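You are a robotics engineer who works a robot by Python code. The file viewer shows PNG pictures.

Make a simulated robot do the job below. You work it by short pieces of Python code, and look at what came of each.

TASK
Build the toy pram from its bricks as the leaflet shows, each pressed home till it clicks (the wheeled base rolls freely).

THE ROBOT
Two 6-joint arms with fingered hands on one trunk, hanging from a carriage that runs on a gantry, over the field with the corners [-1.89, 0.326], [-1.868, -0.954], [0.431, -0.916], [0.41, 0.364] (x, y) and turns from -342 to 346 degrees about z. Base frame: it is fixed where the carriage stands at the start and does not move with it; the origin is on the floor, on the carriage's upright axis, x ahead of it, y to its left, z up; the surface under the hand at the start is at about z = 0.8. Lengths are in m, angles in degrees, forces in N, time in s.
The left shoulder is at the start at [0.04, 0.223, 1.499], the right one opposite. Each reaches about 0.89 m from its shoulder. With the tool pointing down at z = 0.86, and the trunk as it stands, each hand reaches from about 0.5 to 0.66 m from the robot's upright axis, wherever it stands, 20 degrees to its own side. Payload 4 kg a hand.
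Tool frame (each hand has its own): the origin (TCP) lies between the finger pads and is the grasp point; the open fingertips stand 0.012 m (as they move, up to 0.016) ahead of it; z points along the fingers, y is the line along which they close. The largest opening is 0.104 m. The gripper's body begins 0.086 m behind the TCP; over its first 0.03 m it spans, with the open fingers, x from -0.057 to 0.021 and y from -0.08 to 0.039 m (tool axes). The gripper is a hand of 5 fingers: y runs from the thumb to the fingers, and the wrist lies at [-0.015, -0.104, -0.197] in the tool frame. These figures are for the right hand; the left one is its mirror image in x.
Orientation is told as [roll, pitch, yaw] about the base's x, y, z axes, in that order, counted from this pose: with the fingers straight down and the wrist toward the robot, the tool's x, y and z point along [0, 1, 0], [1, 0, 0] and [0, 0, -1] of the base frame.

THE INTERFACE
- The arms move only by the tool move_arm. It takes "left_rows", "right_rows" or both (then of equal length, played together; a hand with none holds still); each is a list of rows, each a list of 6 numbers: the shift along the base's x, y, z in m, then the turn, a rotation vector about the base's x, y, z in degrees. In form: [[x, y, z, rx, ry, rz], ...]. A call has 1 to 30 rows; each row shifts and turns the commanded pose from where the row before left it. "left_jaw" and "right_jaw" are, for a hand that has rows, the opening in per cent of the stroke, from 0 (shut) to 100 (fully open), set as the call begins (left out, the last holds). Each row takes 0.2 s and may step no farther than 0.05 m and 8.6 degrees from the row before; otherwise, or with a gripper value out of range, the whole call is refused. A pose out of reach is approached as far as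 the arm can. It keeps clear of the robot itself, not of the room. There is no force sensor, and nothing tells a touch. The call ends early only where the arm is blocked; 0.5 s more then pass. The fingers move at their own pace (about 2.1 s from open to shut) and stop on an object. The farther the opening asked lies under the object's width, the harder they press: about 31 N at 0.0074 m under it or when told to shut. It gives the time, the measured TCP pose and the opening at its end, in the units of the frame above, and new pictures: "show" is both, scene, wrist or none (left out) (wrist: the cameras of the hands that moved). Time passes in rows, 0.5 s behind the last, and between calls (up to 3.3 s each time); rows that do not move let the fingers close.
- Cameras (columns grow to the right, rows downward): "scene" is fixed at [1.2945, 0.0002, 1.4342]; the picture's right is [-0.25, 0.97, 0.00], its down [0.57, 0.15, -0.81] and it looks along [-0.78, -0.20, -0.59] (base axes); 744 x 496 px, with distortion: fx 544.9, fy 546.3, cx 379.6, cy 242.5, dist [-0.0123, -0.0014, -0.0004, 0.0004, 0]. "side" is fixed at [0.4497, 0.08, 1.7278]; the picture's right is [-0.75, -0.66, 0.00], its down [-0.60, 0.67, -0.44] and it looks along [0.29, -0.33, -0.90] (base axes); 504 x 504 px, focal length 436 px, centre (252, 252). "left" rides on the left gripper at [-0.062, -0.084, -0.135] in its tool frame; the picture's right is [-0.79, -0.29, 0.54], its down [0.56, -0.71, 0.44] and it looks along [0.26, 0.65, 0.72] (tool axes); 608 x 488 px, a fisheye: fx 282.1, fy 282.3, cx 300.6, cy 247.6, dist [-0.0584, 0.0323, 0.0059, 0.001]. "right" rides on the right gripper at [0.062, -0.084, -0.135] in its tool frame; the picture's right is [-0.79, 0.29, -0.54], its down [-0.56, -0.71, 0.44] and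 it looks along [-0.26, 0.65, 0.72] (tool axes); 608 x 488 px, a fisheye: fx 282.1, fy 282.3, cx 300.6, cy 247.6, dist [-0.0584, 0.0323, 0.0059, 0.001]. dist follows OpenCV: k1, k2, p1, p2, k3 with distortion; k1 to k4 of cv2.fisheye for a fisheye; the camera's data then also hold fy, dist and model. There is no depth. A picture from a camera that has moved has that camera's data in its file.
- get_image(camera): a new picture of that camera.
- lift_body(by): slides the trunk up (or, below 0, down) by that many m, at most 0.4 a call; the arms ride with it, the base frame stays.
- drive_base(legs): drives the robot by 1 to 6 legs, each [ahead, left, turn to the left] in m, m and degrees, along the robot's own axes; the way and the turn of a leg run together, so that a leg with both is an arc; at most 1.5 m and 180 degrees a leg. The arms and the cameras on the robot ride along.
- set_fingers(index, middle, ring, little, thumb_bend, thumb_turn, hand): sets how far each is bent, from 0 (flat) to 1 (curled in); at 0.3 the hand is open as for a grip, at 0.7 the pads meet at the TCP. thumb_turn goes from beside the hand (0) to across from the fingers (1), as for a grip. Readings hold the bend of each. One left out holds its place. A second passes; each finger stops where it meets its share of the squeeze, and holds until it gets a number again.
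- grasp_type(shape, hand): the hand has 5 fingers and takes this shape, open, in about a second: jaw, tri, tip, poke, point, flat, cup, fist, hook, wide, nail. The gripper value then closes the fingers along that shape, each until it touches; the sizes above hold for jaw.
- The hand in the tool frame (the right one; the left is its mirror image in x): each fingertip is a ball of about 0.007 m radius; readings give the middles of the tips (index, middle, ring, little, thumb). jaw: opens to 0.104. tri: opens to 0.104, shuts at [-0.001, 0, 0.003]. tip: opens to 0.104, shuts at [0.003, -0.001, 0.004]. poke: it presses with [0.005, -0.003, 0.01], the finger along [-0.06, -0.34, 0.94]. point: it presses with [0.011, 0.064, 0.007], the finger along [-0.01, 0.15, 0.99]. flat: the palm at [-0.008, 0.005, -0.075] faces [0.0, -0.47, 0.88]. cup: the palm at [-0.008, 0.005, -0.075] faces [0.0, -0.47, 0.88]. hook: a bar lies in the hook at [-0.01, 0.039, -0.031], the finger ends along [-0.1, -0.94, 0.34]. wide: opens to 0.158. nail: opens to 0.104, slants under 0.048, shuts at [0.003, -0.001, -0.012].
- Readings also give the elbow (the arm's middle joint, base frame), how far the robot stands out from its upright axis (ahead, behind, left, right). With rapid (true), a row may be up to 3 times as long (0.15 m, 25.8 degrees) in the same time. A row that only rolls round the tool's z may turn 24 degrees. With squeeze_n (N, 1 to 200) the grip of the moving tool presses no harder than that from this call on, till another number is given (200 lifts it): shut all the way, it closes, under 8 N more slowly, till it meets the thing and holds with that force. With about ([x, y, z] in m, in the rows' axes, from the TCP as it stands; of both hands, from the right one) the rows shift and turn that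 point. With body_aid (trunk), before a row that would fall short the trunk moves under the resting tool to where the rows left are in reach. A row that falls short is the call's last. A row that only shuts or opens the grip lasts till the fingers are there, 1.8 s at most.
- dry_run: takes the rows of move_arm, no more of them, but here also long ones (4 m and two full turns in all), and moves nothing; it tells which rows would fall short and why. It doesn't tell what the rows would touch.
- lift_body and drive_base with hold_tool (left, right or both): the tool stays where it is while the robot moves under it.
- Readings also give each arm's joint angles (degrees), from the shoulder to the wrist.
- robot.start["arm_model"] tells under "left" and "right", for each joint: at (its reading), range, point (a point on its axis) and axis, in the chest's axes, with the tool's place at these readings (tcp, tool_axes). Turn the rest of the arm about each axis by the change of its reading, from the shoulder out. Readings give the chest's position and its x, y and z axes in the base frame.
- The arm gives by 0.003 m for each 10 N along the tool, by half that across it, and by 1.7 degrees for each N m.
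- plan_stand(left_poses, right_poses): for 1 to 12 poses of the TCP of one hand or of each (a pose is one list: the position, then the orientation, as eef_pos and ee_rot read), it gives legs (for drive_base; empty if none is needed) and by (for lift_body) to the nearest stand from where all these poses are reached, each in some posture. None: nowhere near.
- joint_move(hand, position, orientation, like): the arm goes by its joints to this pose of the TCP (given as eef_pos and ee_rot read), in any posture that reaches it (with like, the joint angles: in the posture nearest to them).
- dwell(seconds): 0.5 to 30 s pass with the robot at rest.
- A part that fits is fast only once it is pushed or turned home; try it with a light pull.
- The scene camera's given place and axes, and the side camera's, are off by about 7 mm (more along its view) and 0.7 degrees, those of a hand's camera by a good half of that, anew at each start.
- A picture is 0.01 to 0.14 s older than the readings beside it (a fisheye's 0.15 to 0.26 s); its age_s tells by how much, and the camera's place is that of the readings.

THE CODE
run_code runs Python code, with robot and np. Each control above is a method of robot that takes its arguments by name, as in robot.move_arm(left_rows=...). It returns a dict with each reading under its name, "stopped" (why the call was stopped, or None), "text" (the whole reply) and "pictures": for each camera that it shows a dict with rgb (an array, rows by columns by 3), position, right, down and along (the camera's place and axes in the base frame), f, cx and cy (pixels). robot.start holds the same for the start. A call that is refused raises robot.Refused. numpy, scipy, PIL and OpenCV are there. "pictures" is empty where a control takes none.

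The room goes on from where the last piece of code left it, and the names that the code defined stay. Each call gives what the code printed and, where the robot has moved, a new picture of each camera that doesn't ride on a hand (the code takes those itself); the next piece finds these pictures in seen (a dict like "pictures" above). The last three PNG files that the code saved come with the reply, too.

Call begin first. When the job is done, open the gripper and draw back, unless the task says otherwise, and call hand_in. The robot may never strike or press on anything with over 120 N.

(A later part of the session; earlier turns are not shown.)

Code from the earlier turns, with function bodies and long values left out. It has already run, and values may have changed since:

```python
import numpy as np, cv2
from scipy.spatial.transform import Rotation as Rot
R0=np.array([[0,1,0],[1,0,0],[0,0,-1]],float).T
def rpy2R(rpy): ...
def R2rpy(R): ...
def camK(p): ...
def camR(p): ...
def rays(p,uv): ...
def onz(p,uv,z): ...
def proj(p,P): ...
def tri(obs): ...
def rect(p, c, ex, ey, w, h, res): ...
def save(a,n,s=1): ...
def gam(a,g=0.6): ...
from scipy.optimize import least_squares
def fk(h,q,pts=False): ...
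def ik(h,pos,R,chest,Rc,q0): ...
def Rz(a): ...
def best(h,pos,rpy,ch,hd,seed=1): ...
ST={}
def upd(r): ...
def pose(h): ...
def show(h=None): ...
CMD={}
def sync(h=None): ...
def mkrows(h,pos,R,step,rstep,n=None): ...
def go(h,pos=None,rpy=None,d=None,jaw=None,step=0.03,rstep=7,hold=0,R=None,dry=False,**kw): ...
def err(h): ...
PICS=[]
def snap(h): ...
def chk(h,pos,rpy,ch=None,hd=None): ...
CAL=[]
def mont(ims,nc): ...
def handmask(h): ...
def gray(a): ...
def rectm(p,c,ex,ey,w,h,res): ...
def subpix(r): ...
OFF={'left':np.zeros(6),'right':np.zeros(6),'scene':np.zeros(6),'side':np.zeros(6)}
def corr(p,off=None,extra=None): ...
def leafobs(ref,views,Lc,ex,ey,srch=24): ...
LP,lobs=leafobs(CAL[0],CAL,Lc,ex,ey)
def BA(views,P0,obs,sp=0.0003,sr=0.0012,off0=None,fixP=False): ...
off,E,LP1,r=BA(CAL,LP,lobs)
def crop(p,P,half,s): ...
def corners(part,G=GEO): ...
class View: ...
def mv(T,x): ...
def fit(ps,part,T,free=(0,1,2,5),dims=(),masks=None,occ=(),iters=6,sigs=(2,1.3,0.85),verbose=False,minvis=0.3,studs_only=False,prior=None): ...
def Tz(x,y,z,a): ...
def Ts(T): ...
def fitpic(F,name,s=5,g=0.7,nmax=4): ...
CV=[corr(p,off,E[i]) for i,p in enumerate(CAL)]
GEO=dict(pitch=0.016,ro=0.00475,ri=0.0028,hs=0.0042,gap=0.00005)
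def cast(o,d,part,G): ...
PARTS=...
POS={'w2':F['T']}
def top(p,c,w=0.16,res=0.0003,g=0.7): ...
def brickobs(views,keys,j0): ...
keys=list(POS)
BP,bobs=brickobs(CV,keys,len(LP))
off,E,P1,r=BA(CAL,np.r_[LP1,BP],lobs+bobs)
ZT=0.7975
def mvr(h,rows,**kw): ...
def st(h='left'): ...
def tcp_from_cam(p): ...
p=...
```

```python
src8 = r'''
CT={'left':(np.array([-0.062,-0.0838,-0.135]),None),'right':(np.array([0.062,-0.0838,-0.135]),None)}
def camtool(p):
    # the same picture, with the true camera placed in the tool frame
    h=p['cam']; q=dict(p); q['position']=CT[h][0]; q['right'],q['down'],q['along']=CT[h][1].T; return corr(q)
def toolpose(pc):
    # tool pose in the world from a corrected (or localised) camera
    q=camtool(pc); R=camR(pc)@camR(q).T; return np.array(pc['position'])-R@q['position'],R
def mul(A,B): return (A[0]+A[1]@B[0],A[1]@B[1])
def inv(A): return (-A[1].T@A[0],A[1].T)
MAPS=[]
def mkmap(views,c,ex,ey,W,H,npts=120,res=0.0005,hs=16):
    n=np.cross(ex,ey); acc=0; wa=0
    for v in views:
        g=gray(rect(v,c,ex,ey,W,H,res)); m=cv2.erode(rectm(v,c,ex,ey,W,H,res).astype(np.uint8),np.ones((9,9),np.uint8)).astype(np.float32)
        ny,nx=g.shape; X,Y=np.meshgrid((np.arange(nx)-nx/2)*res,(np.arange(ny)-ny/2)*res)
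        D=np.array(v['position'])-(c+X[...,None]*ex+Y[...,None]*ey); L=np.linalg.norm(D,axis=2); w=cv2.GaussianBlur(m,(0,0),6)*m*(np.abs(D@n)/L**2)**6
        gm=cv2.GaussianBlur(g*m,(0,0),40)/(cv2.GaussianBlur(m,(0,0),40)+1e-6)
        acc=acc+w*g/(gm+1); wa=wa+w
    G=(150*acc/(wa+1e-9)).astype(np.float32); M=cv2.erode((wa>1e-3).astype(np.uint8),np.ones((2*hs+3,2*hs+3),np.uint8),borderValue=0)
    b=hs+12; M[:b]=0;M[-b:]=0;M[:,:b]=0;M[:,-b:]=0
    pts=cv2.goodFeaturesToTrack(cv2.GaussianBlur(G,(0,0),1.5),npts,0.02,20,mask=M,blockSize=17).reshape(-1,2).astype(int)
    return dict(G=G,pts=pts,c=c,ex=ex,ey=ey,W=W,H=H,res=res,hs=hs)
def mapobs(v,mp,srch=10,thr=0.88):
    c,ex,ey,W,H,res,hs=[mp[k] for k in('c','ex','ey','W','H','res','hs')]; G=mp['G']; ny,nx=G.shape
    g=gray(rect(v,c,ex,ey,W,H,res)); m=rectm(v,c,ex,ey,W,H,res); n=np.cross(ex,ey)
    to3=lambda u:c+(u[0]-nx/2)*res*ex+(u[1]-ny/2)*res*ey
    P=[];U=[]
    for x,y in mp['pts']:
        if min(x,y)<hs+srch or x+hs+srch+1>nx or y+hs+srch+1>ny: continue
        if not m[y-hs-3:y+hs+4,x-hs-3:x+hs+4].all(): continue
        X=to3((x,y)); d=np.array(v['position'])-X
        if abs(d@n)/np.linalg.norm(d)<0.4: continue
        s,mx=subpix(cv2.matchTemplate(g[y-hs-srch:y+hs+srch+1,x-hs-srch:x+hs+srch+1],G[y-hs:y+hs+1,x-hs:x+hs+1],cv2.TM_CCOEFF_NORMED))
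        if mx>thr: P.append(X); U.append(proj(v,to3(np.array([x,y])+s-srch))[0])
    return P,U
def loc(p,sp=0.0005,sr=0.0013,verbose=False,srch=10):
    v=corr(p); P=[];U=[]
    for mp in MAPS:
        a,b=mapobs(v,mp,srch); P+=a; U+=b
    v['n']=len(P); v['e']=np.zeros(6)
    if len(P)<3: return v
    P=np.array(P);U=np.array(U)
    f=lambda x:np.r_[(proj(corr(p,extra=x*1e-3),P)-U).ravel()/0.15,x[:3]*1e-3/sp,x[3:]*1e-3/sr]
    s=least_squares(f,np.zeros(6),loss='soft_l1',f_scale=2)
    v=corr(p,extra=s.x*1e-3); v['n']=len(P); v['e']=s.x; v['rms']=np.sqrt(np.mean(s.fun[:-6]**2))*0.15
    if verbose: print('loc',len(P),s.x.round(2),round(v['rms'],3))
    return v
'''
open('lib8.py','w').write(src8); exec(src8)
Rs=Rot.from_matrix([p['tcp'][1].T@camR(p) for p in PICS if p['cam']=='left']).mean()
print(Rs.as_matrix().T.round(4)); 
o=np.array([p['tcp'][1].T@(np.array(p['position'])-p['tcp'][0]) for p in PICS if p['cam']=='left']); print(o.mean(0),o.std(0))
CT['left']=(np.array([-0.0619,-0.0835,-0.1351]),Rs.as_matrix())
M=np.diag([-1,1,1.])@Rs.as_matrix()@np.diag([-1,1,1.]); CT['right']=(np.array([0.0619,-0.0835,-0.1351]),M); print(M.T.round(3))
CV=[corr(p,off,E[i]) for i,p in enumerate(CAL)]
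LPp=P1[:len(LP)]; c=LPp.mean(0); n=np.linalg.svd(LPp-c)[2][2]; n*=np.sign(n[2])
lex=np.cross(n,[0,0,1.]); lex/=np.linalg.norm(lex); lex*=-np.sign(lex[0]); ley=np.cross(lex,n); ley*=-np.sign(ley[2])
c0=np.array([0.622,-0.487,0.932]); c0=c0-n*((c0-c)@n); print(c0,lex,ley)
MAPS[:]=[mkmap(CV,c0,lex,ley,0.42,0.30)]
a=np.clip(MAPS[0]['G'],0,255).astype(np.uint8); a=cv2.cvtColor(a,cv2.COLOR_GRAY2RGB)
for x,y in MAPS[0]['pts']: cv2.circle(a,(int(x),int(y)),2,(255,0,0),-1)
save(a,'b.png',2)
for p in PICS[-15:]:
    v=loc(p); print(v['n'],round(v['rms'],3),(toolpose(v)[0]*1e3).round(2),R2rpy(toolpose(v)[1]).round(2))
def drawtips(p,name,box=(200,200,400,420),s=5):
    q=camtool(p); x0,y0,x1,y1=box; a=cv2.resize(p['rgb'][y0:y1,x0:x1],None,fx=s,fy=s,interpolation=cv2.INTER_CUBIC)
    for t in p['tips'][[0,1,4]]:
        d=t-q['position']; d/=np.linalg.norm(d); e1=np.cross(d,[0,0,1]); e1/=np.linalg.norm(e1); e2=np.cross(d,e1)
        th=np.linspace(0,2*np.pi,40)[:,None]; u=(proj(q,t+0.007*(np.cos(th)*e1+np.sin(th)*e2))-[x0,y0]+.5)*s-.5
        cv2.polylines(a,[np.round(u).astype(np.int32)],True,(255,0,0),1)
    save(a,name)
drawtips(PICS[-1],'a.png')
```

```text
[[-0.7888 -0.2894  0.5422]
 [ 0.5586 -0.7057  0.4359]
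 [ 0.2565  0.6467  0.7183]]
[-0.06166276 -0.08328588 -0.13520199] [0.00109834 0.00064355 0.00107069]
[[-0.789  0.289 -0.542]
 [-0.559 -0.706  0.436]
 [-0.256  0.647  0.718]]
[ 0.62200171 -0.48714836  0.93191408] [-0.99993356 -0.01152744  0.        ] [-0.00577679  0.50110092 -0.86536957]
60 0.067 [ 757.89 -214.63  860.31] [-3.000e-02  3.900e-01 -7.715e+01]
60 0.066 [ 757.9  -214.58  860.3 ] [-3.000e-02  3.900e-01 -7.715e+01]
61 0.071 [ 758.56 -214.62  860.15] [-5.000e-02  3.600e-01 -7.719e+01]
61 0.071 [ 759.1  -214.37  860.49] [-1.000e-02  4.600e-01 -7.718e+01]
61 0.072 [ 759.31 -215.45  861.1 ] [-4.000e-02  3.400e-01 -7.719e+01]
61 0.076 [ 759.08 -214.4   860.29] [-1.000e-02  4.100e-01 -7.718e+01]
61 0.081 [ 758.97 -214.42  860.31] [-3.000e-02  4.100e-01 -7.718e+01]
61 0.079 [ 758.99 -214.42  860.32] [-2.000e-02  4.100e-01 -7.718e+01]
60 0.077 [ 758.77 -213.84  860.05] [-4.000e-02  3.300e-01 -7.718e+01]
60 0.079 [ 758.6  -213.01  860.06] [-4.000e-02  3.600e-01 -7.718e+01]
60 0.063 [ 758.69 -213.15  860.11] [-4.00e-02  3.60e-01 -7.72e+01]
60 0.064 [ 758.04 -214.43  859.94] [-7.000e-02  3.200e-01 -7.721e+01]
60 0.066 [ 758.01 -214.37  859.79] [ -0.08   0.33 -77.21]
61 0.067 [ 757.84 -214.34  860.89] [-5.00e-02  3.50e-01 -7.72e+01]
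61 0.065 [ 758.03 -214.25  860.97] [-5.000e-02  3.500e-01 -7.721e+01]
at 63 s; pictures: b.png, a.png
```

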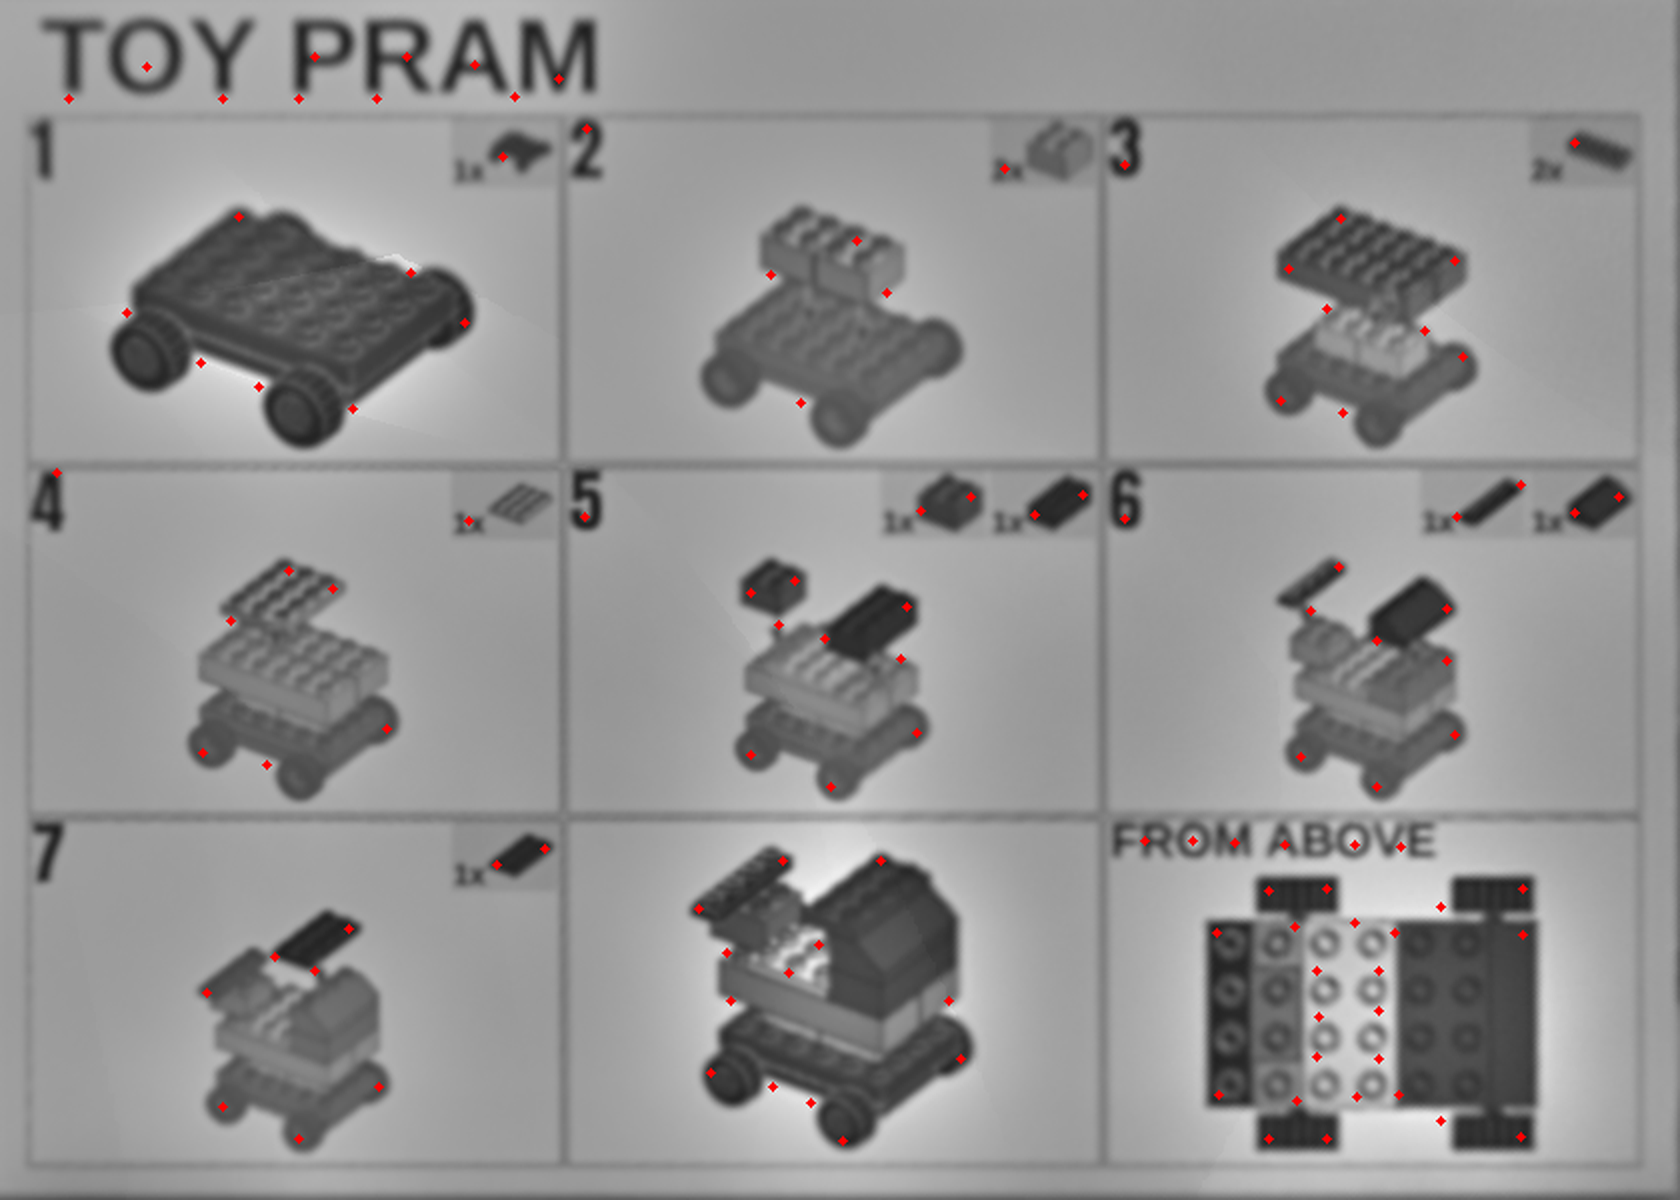

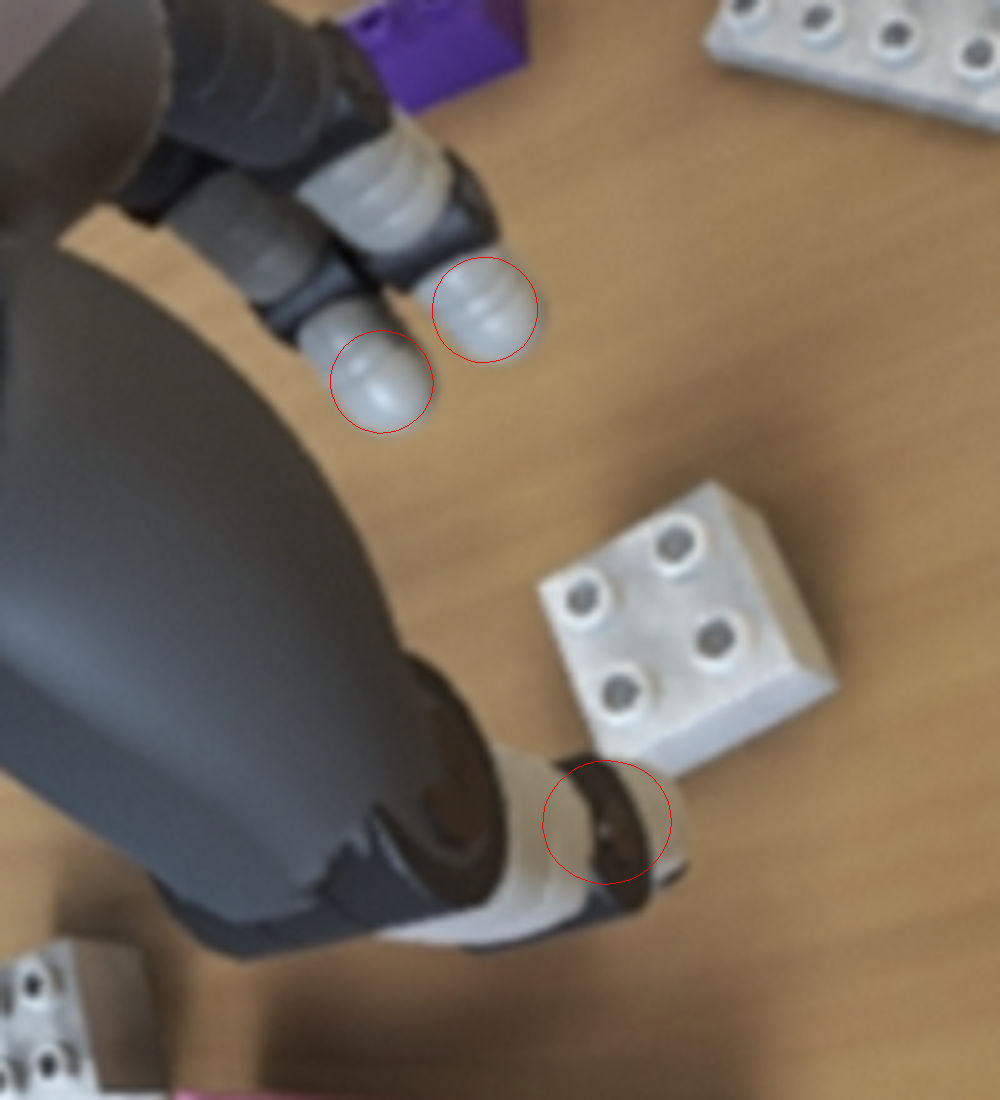

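```python
src9 = r'''
BL={'left':[],'right':[]}
def look(h='left',free=True,verbose=True):
    p=snap(h); v=loc(p); v['tool']=toolpose(v); v['raw']=p
    e=(v['tool'][0]-CMD[h][0])*1e3; er=Rot.from_matrix(v['tool'][1]@CMD[h][1].T).as_rotvec(degrees=True)
    v['dev']=e; v['devr']=er
    if verbose: print(f"#{p['id']} n={v['n']} tool",(v['tool'][0]*1e3).round(1),R2rpy(v['tool'][1]).round(2),'dev',e.round(1),er.round(2),'w',ST[h+'_grip_width'])
    return v
def servo(h,T,tol=0.0004,rtol=0.25,n=5,gain=0.85,verbose=False,zw=0.7):
    for i in range(n+1):
        v=look(h,verbose=verbose); d=T[0]-v['tool'][0]; rv=Rot.from_matrix(T[1]@v['tool'][1].T).as_rotvec()
        if (np.linalg.norm(d*[1,1,zw])<tol and np.degrees(np.linalg.norm(rv))<rtol) or i==n: break
        g=1 if np.linalg.norm(d)>0.002 else gain
        go(h,CMD[h][0]+g*d,R=Rot.from_rotvec(g*rv).as_matrix()@CMD[h][1],hold=1,step=0.008)
    print('servo',i,'left over',(d*1e3).round(2),np.degrees(rv).round(2),'dev',v['dev'].round(1),'n',v['n'])
    return v
def zoom(p,name,box=(200,190,440,430),s=4,g=0.8):
    x0,y0,x1,y1=box
    if p['cam']=='right': x0,x1=601-x1,601-x0
    a=gam(cv2.resize(p['rgb'][y0:y1,x0:x1],None,fx=s,fy=s,interpolation=cv2.INTER_CUBIC),g)
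    if name: save(a,name)
    return a
def tips(h='left'): print(h,'tips',(np.array(ST[h+'_fingertips'])[[0,1,4]]*1e3).round(1).tolist(),'w',ST[h+'_grip_width'],'bend',ST[h+'_bend'])
'''
open('lib9.py','w').write(src9); exec(src9)
np.set_printoptions(suppress=True,linewidth=160)
c=POS['w2'][0]; Rg=rpy2R([0,0,-77.5])
go('left',[c[0],c[1],0.835],R=Rg,step=0.01,hold=1)
v=servo('left',(np.array([c[0],c[1],0.835]),Rg))
go('left',d=[0,0,-0.0193],step=0.006,hold=1)
v=servo('left',(np.array([c[0],c[1],0.8157]),Rg)); a=zoom(v,None); tips()
go('left',jaw=0,hold=6,squeeze_n=20); tips(); v=look(); b=zoom(v,None); save(np.hstack([a,b]),'a.png')
```

```text
servo 5 left over [-0.22  0.34 -0.32] [-0.41 -0.16 -0.32] dev [0.4 0.8 0.3] n 46
servo 5 left over [0.37 1.14 0.11] [-0.31 -0.19  0.23] dev [-0.4 -0.5  0.6] n 35
left tips [[-8.5, 34.8, 3.8], [9.3, 34.5, 3.7], [-0.3, -35.7, 2.9]] w 0.0545 bend [0.48, 0.48, 0.95, 0.96, 0.49, 1.0]
left tips [[-7.4, 18.9, 3.2], [9.9, 18.9, 4.6], [1.3, -22.1, 3.6]] w 0.0227 bend [0.61, 0.61, 1.0, 1.0, 0.59, 1.0]
#41 n=35 tool [ 757.4 -215.1  815.3] [ -0.09   0.38 -77.71] dev [-0.3  0.4  0.3] [0.46 0.24 0.1 ] w 0.0227
at 73 s; pictures: scene, side, a.png
```

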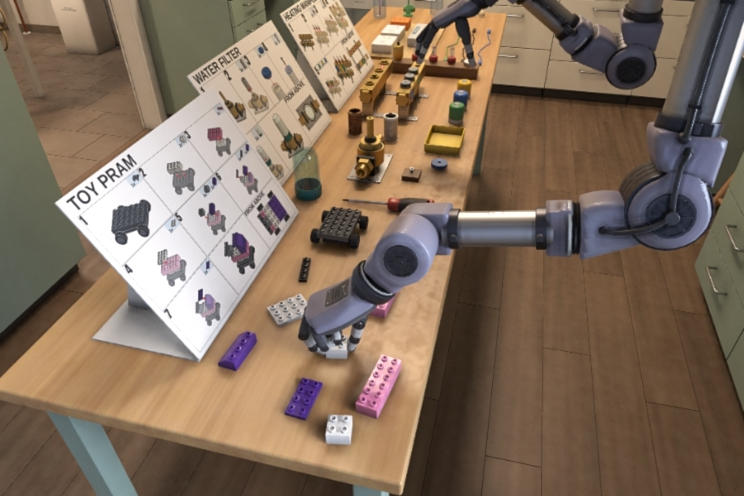

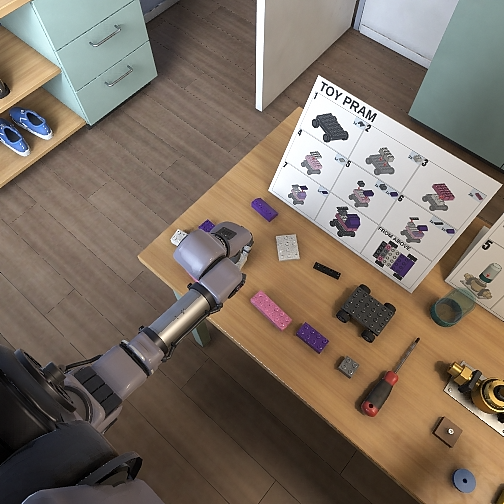

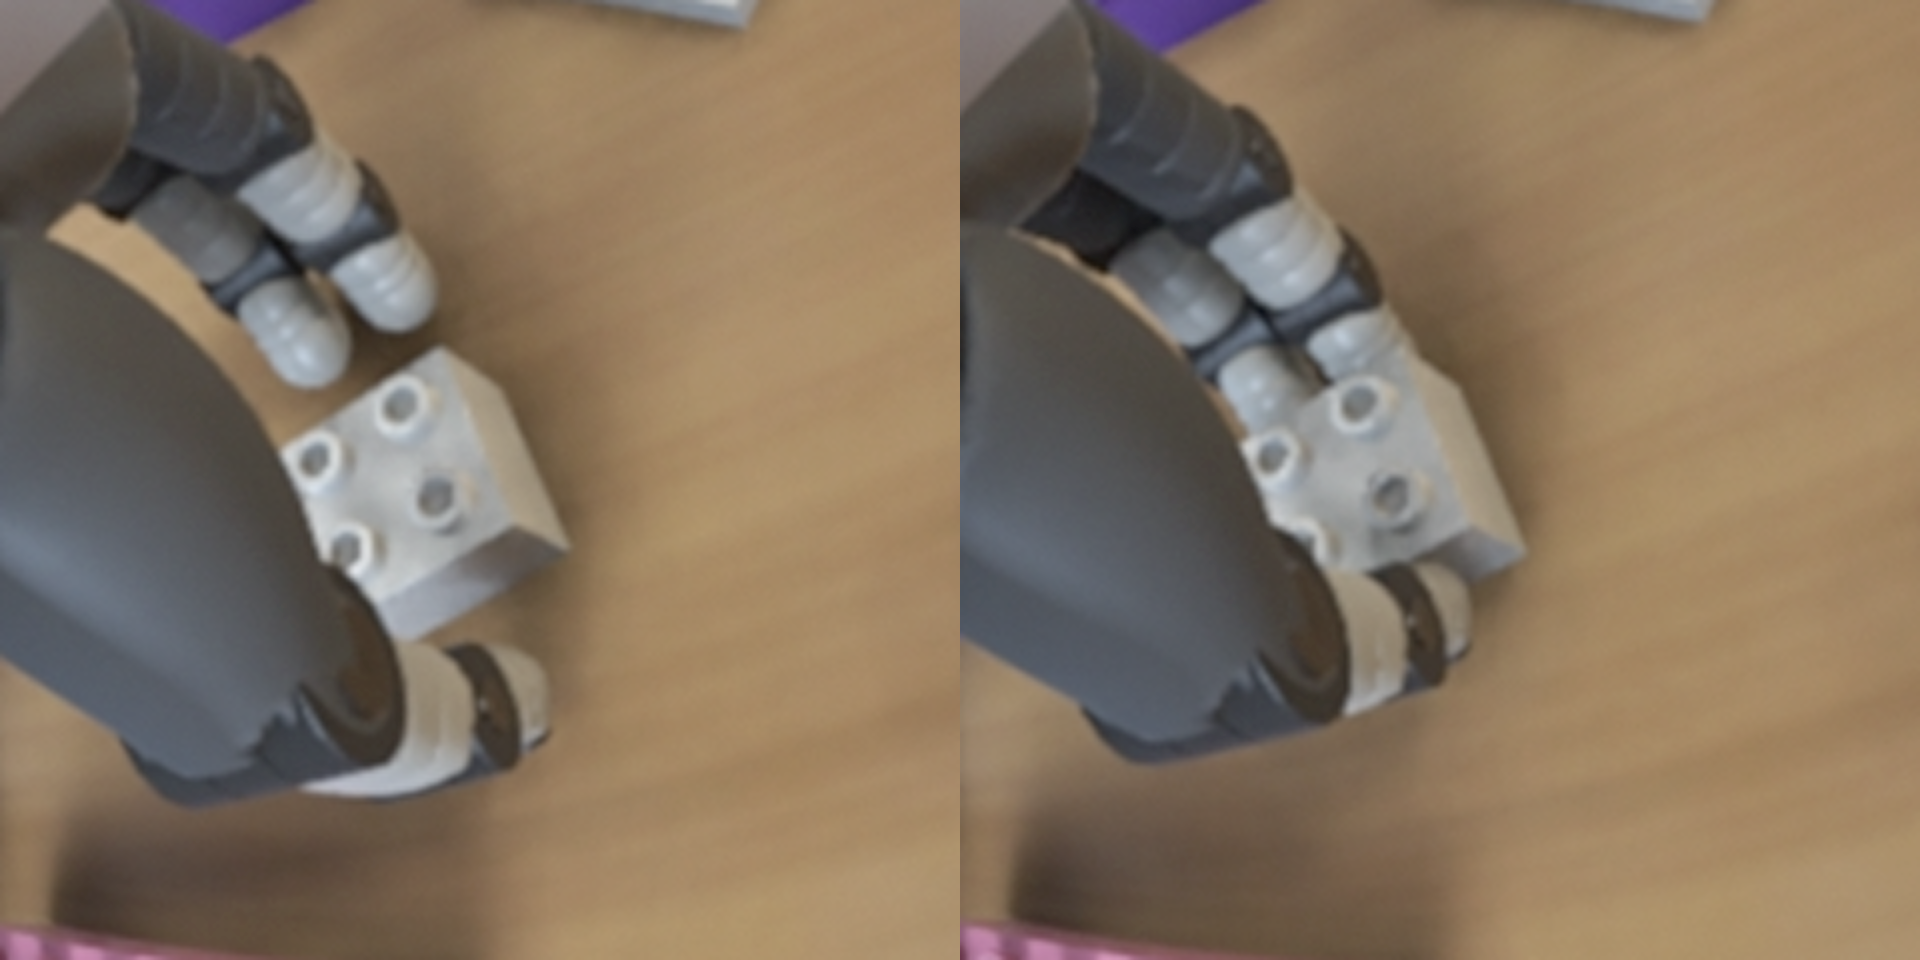

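```python
src10 = r'''
THK=np.array([-0.012,-0.0221,-0.0357,-0.0595])
THP=np.array([[[213,244],[245,259],[268,292],[277,314],[290,320],[306,314],[321,326],[320,342],[310,352],[250,381],[185,345]],
 [[213,245],[245,262],[270,298],[279,322],[292,333],[312,329],[328,338],[328,355],[312,366],[248,383],[185,345]],
 [[212,246],[250,268],[272,302],[285,332],[300,350],[324,350],[338,361],[337,376],[320,386],[246,393],[185,345]],
 [[210,244],[255,274],[274,305],[290,327],[306,356],[332,369],[351,395],[351,414],[330,418],[240,385],[180,338]]],float)
def finemask(p,sil=None):
    h=p['cam']; q=camtool(p); ty=p['tips'][4][1]
    m=np.zeros((488,608),np.uint8); cv2.circle(m,(301,248),298,255,-1); m[:3]=0; m[-3:]=0
    th=np.array([[np.interp(-ty,-THK,THP[:,i,k]) for k in(0,1)] for i in range(THP.shape[1])])
    palm=np.array([[0,220],[60,225],[180,172],[228,174],[238,215],[215,250],[185,345],[125,410],[100,488],[0,488]],float)
    o=np.zeros_like(m); f=np.zeros_like(m); kn=np.array([225,200.]); kn2=np.array([205,235.])
    if h=='right':
        for a in(th,palm): a[:,0]=601-a[:,0]
        kn[0]=601-kn[0]; kn2[0]=601-kn2[0]
    cv2.fillPoly(o,[np.round(th).astype(np.int32)],255); cv2.fillPoly(o,[palm.astype(np.int32)],255); o=cv2.dilate(o,np.ones((7,7),np.uint8))
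    for i in range(4):
        t=p['tips'][i]
        if t[2]<-0.035: continue
        u=proj(q,t)[0]; u2=proj(q,t+[0,0.012,-0.025])[0]; I=lambda a:(int(a[0]),int(a[1]))
        cv2.line(f,I(u),I(u2),255,32); cv2.line(f,I(u2),I(kn if i==0 else kn2),255,42)
    if sil is not None: f[cv2.erode(sil,np.ones((5,5),np.uint8))>0]=0
    m[(o>0)|(f>0)]=0; return m
def silh(p,part,T):
    uv=proj(p,(corners(part)*[1,1,1]-np.array([[0,0,0],[0,0,GEO['hs']]]*4))@T[1].T+T[0]); m=np.zeros(p['rgb'].shape[:2],np.uint8)
    cv2.fillConvexPoly(m,cv2.convexHull(np.round(uv).astype(np.int32)),255); return m
def inhand(v,part,Th,free=(0,1,2,3,4,5),prior=(0.002,0.002,0.001,0.03,0.03,0.05),sigs=(2,1.3,0.85),extra=None,**kw):
    q=camtool(v['raw']); m=finemask(v['raw'],silh(q,part,Th))
    if extra is not None: m=m&extra
    return fit([q],part,Th,free=free,masks=[m],prior=prior,sigs=sigs,minvis=0.1,**kw)
def Th2s(Th): return f"{(Th[0]*1e3).round(2)} {Rot.from_matrix(R0@Th[1]).as_euler('xyz',degrees=True).round(2)}"
'''
open('lib10.py','w').write(src10); exec(src10)
Th0=mul(inv(v['tool']),POS['w2']); print('before closing',Th2s(Th0))
F=inhand(v,PARTS['w2'],Th0,free=(0,1,5)); print('3dof',Th2s(F['T']),F['sd']*1e3)
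F=inhand(v,PARTS['w2'],F['T']); print('6dof',Th2s(F['T']),F['sd']*1e3); Th=F['T']
go('left',d=[0,0,0.03],step=0.008,squeeze_n=31,jaw=0,hold=2); v=look(); tips()
F=inhand(v,PARTS['w2'],Th); print('lifted',Th2s(F['T']),F['sd']*1e3); Th=F['T']; fitpic(F,'a.png',s=8)
go('left',d=[0,0,0.06]); 
```

```text
before closing [ 0.29 -0.18 -1.43] [-0.38 -0.09 90.2 ]
3dof [ 1.11 -0.24 -1.43] [-0.38 -0.09 88.93] [0.06808007 0.08495278 4.87754702]
6dof [ 0.96 -0.42 -1.76] [-0.4  -0.43 89.03] [0.13818023 0.19355757 0.29844887 8.48344493 6.78682367 5.28248075]
#42 n=51 tool [ 756.9 -214.6  845.2] [ -0.09   0.38 -77.67] dev [-0.9  0.9  0.3] [0.46 0.24 0.14] w 0.0214
left tips [[-7.4, 18.9, 3.2], [9.9, 18.9, 4.6], [1.4, -21.6, 2.7]] w 0.0214 bend [0.61, 0.61, 1.0, 1.0, 0.59, 1.0]
lifted [ 0.99  0.03 -1.6 ] [ 1.87 -0.49 89.6 ] [0.13191523 0.17280496 0.2951289  8.48632003 6.48660264 5.20287638]
at 76 s; pictures: scene, side, a.png
```

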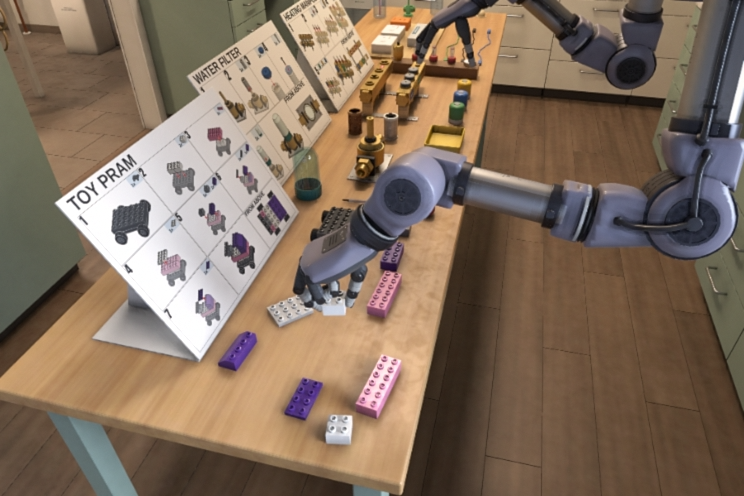

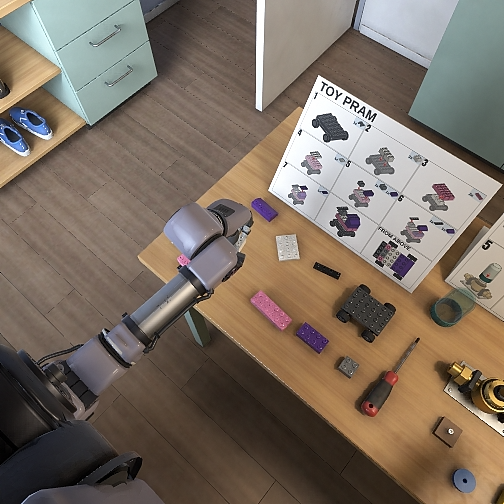

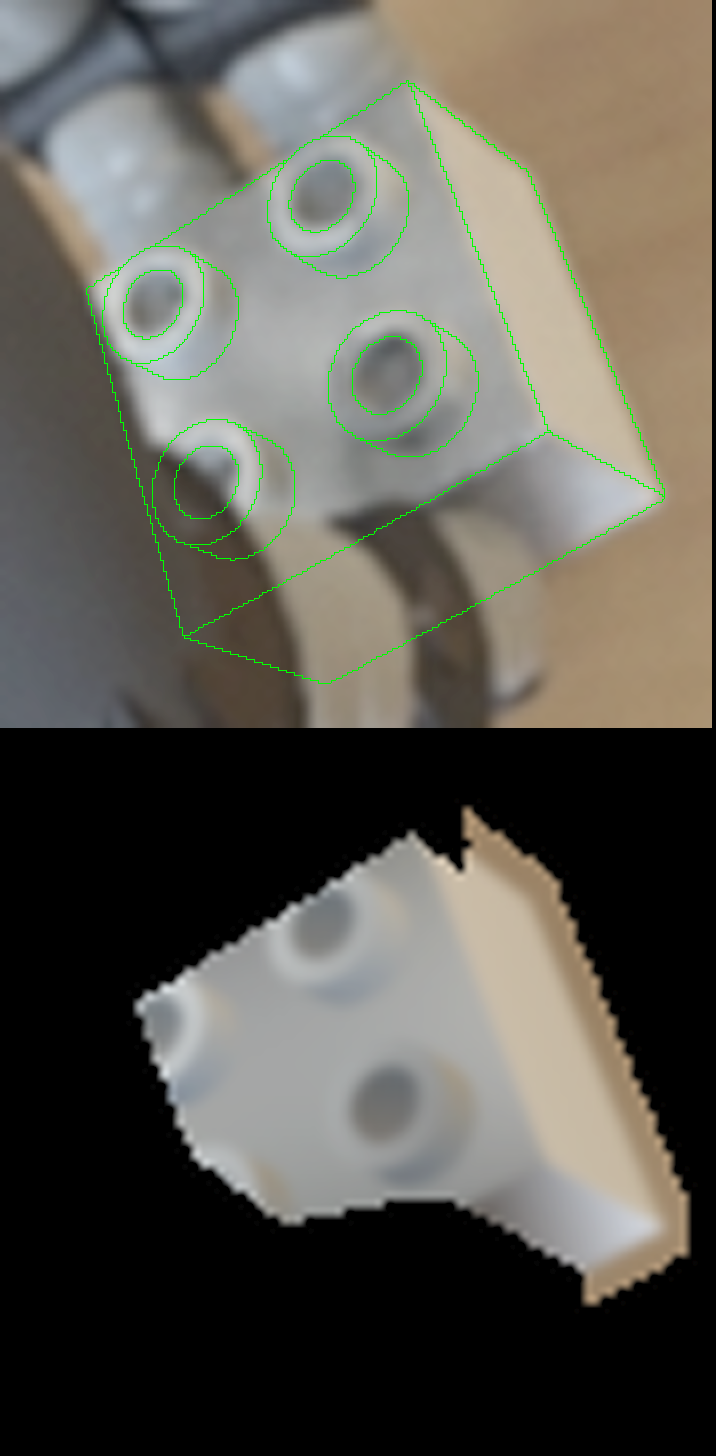

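```python
src11 = r'''
def chestT():
    M=np.array(ST['chest axes']).T; a=np.arctan2(M[1,0]-M[0,1],M[0,0]+M[1,1]); return np.array(ST['chest position'],float),Rz(np.degrees(a))
def ride(fn):
    A=chestT(); r=upd(fn()); B=chestT()
    for h in CMD: CMD[h]=mul(mul(B,inv(A)),CMD[h])
    return r
def stand(x,y,hd=None):
    c,R=chestT(); a=np.degrees(np.arctan2(R[1,0],R[0,0])); d=R.T@(np.array([x,y,c[2]])-c); legs=[[float(d[0]),float(d[1]),0.]]
    if hd is not None and abs(hd-a)>0.5: legs.append([0.,0.,float(hd-a)])
    if np.hypot(d[0],d[1])<0.003: legs=legs[1:]
    ride(lambda:robot.drive_base(legs=legs)); print('chest',ST['chest position'],ST['robot x, y, heading'])
def rebias(h,v):
    CMD[h]=(v['tool'][0].copy(),v['tool'][1].copy())
'''
open('lib11.py','w').write(src11); exec(src11)
stand(0.24,0.22)
BV=[]
for p,rr in (([0.55,-0.28,0.91],[0,0,-90]),([0.50,-0.33,0.895],[0,0,-110]),([0.48,-0.29,0.895],[0,0,-70]),([0.446,-0.306,0.895],[0,0,-89])):
    print(chk('left',p,rr)); go('left',p,rr,hold=2); BV.append(look())
save(mont([v['rgb'] for v in BV],2),'a.png',1.5)
```

```text
chest [0.2435, 0.2192, 1.4195] [0.2413, 0.2202, -90.5]
(array([  2.,   7.,   0.,  99.,   6., -64.,   2.]), np.float64(0.0), 30, array([ 0.082,  0.264, -0.34 ]))
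#43 n=75 tool [ 546.4 -278.1  911.9] [  0.15   0.21 -89.61] dev [-3.6  1.9  1.9] [ 0.21 -0.15  0.39] w 0.0207
(array([ 12.,   4.,   0.,  86.,  17., -64., -22.]), np.float64(0.0), 27, array([ 0.142,  0.246, -0.329]))
#44 n=20 tool [ 497.4 -327.4  896.5] [   0.03    0.29 -109.63] dev [-2.6  2.6  1.5] [ 0.26 -0.13  0.37] w 0.0207
(array([  4., -10.,   0.,  90., -24., -60.,  24.]), np.float64(0.0), 13, array([ 0.096,  0.164, -0.336]))
#45 n=82 tool [ 475.6 -287.5  896.7] [  0.04   0.2  -69.67] dev [-4.4  2.5  1.7] [0.2  0.03 0.33] w 0.0207
(array([  7., -10.,   0.,  90., -11., -59.,   2.]), np.float64(0.0), 13, array([ 0.109,  0.163, -0.333]))
#46 n=25 tool [ 441.8 -303.5  897.4] [  0.27   0.35 -89.1 ] dev [-4.2  2.5  2.4] [ 0.36 -0.26 -0.1 ] w 0.0204
at 83 s; pictures: scene, side, a.png
```

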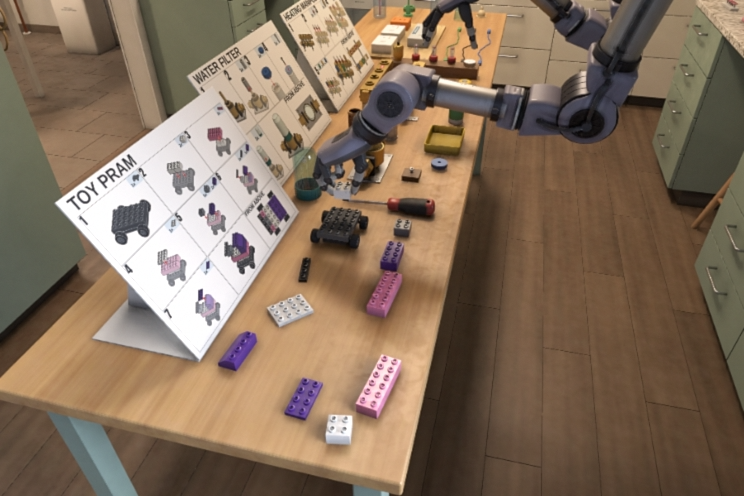

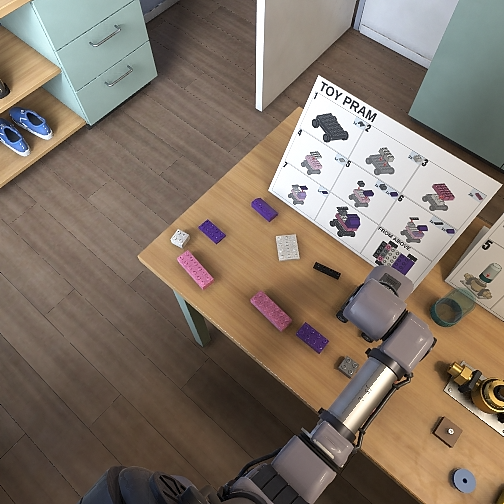

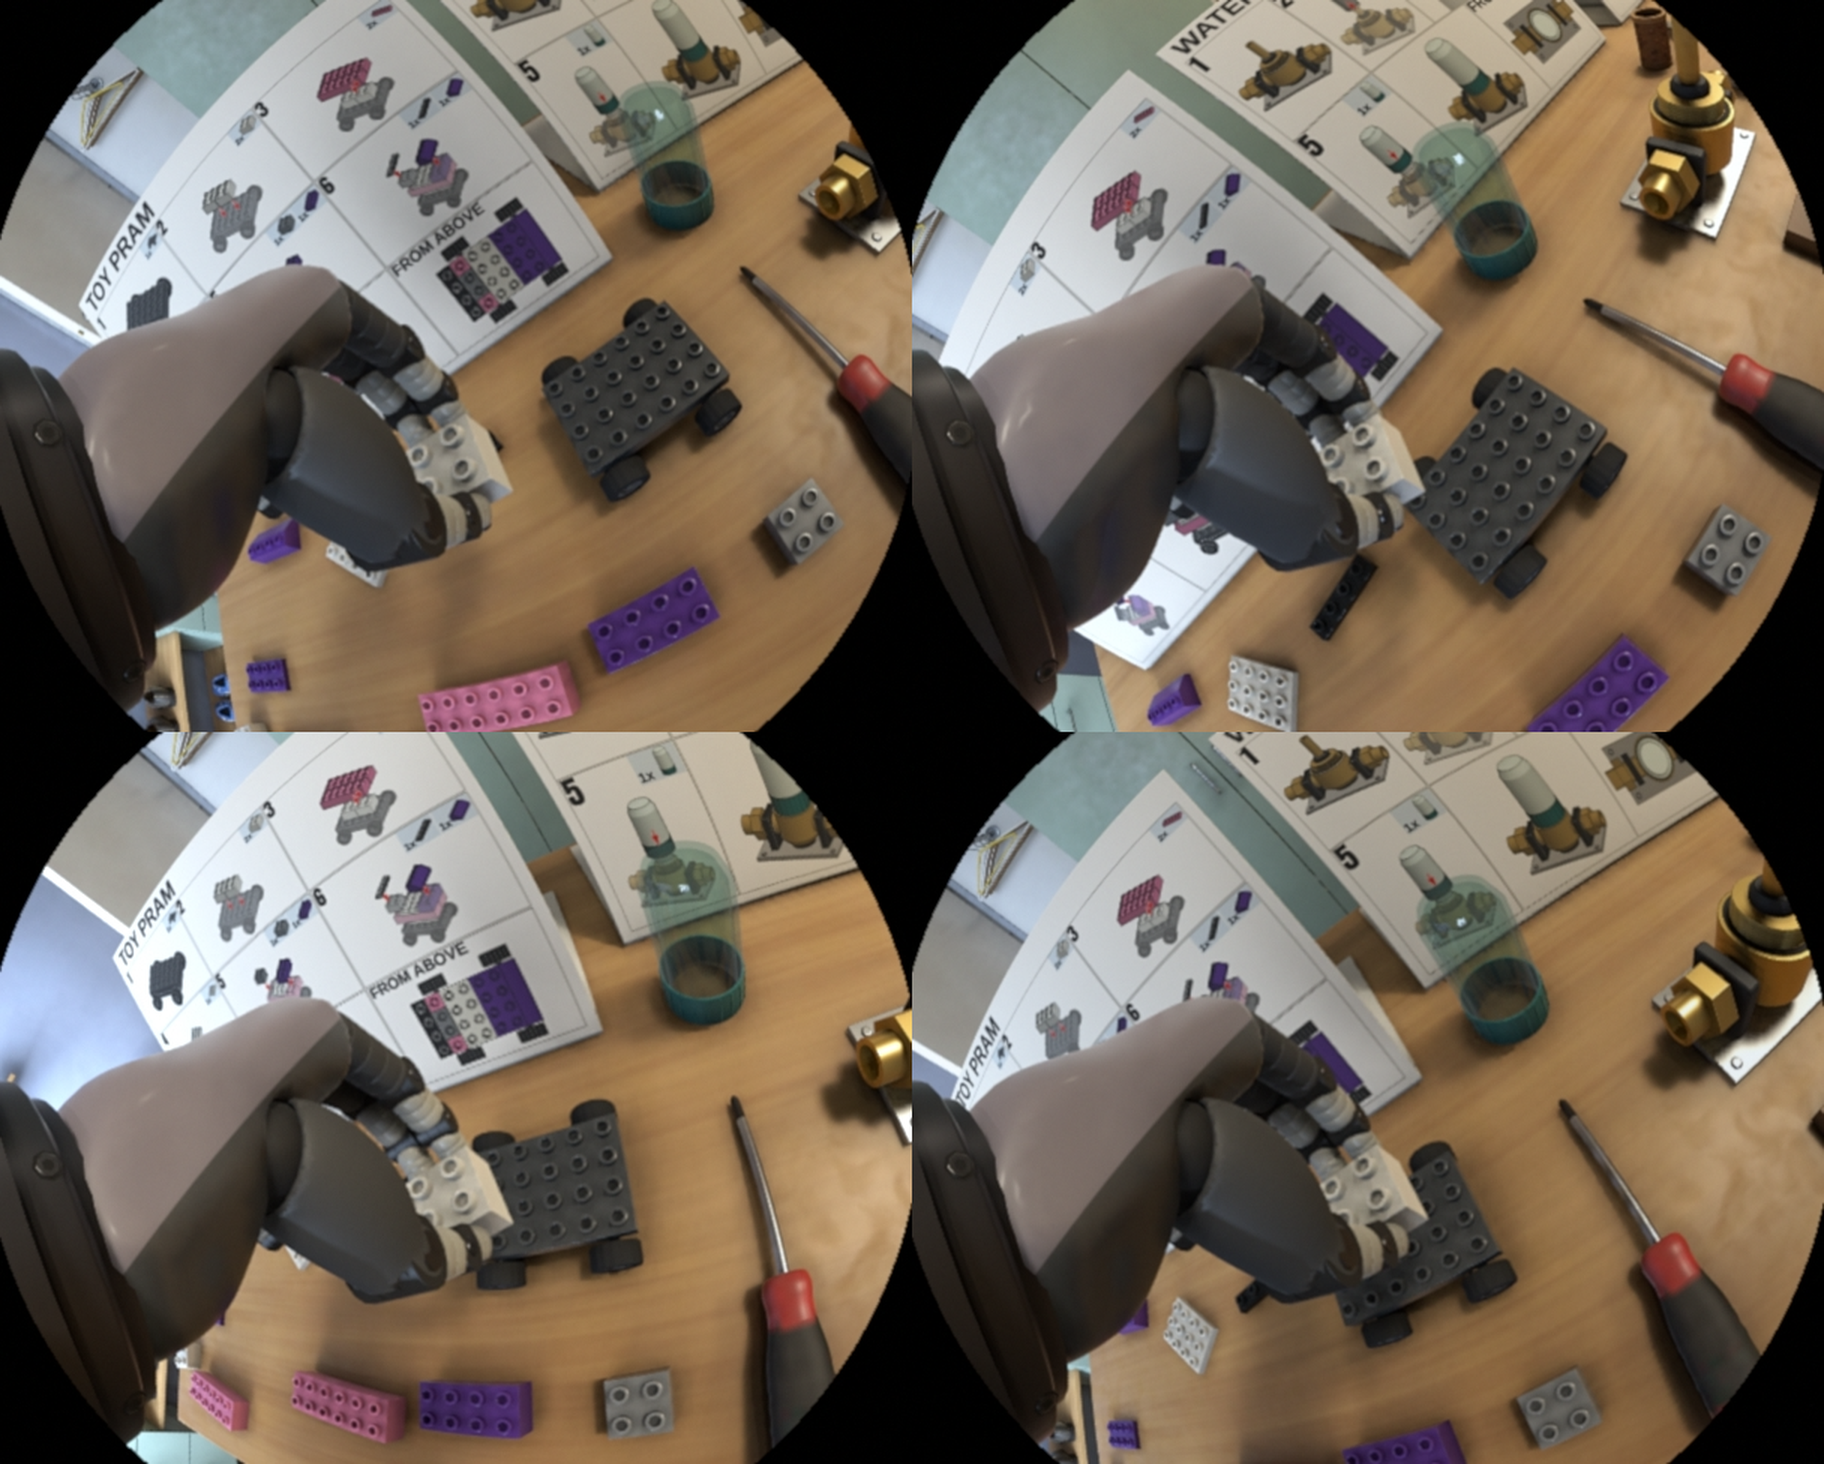

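```python
rebias('left',BV[-1])
vs=BV+[CV[11],CV[10]]
for v in vs[:2]: pass
c2=np.array([0.24,-0.497,0.932])
save(mont([rect(v,c2,lex,ley,0.30,0.30,0.0006) for v in vs],3),'a.png')
```

```text
at 83 s; pictures: a.png
```

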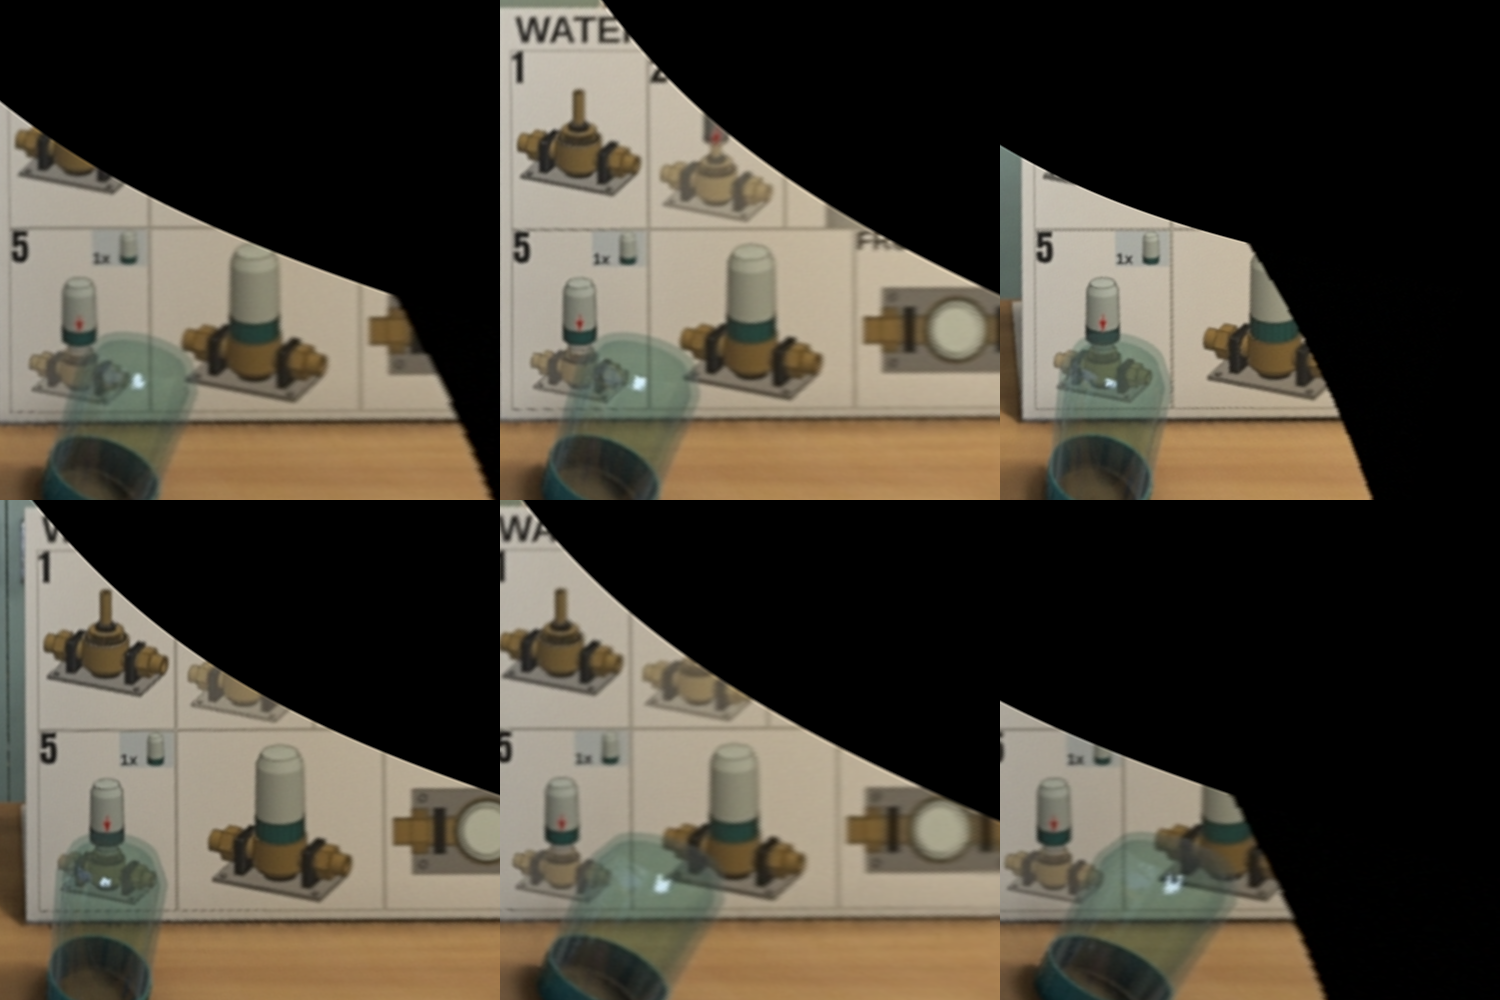

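```python
def r2u(v,c,x,y): return proj(v,c+(x-250)*0.0006*lex+(y-250)*0.0006*ley)[0]
X,e=tri([(vs[0],r2u(vs[0],c2,128,248)),(vs[2],r2u(vs[2],c2,151,249)),(vs[3],r2u(vs[3],c2,155,249)),(vs[5],r2u(vs[5],c2,102,247))]); print(X,e)
ln=np.cross(lex,ley); c2=c2+ln*((X-c2)@ln); c2=c2+lex*0.02; print(c2)
m2=mkmap([BV[1],BV[3]],c2,lex,ley,0.32,0.30,npts=80)
P=[];obs=[];ids={}
vs2=BV+[CV[11],CV[10],CV[9],CV[2]]
for i,v in enumerate(vs2):
    a,b=mapobs(v,m2,14,0.9)
    for X,u in zip(a,b): ids.setdefault(tuple(X.round(5)),[]).append((v,u))
Xs=[]
for k,o in ids.items():
    if len(o)>=4:
        X,e=tri(o)
        if np.abs(e).max()<0.35: Xs.append(X)
Xs=np.array(Xs); cc=Xs.mean(0); n2=np.linalg.svd(Xs-cc)[2][2]; n2*=np.sign(n2[2]); print(len(Xs),n2,((Xs-cc)@n2*1e3).round(1),(cc-c2)@ln)
```

```text
[ 0.27927049 -0.55558425  0.91112305] [array([-0. , -0.3]), array([-0.4, -0.5]), array([-0. , -0.1]), array([0.4, 0.7])]
[ 0.2206153  -0.55048839  0.90115642]
48 [-0.01988633  0.86550275  0.50050927] [-0.  -0.   0.4 -0.4 -0.   0.5 -0.2  0.2  0.1  0.5 -0.4 -0.1 -0.5  1.  -0.8  0.5 -0.6 -0.3 -1.7  0.7 -0.4  0.7 -0.5  0.5  0.2 -1.2 -0.4 -0.  -0.   0.8  0.
  0.8 -1.6 -0.1  0.  -0.7  0.1  0.7 -1.   0.8  1.3  0.7  0.3  0.1  0.7 -0.2  0.  -0.4] 0.000522177117354583
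at 83 s; pictures: none, as the robot has not moved
```

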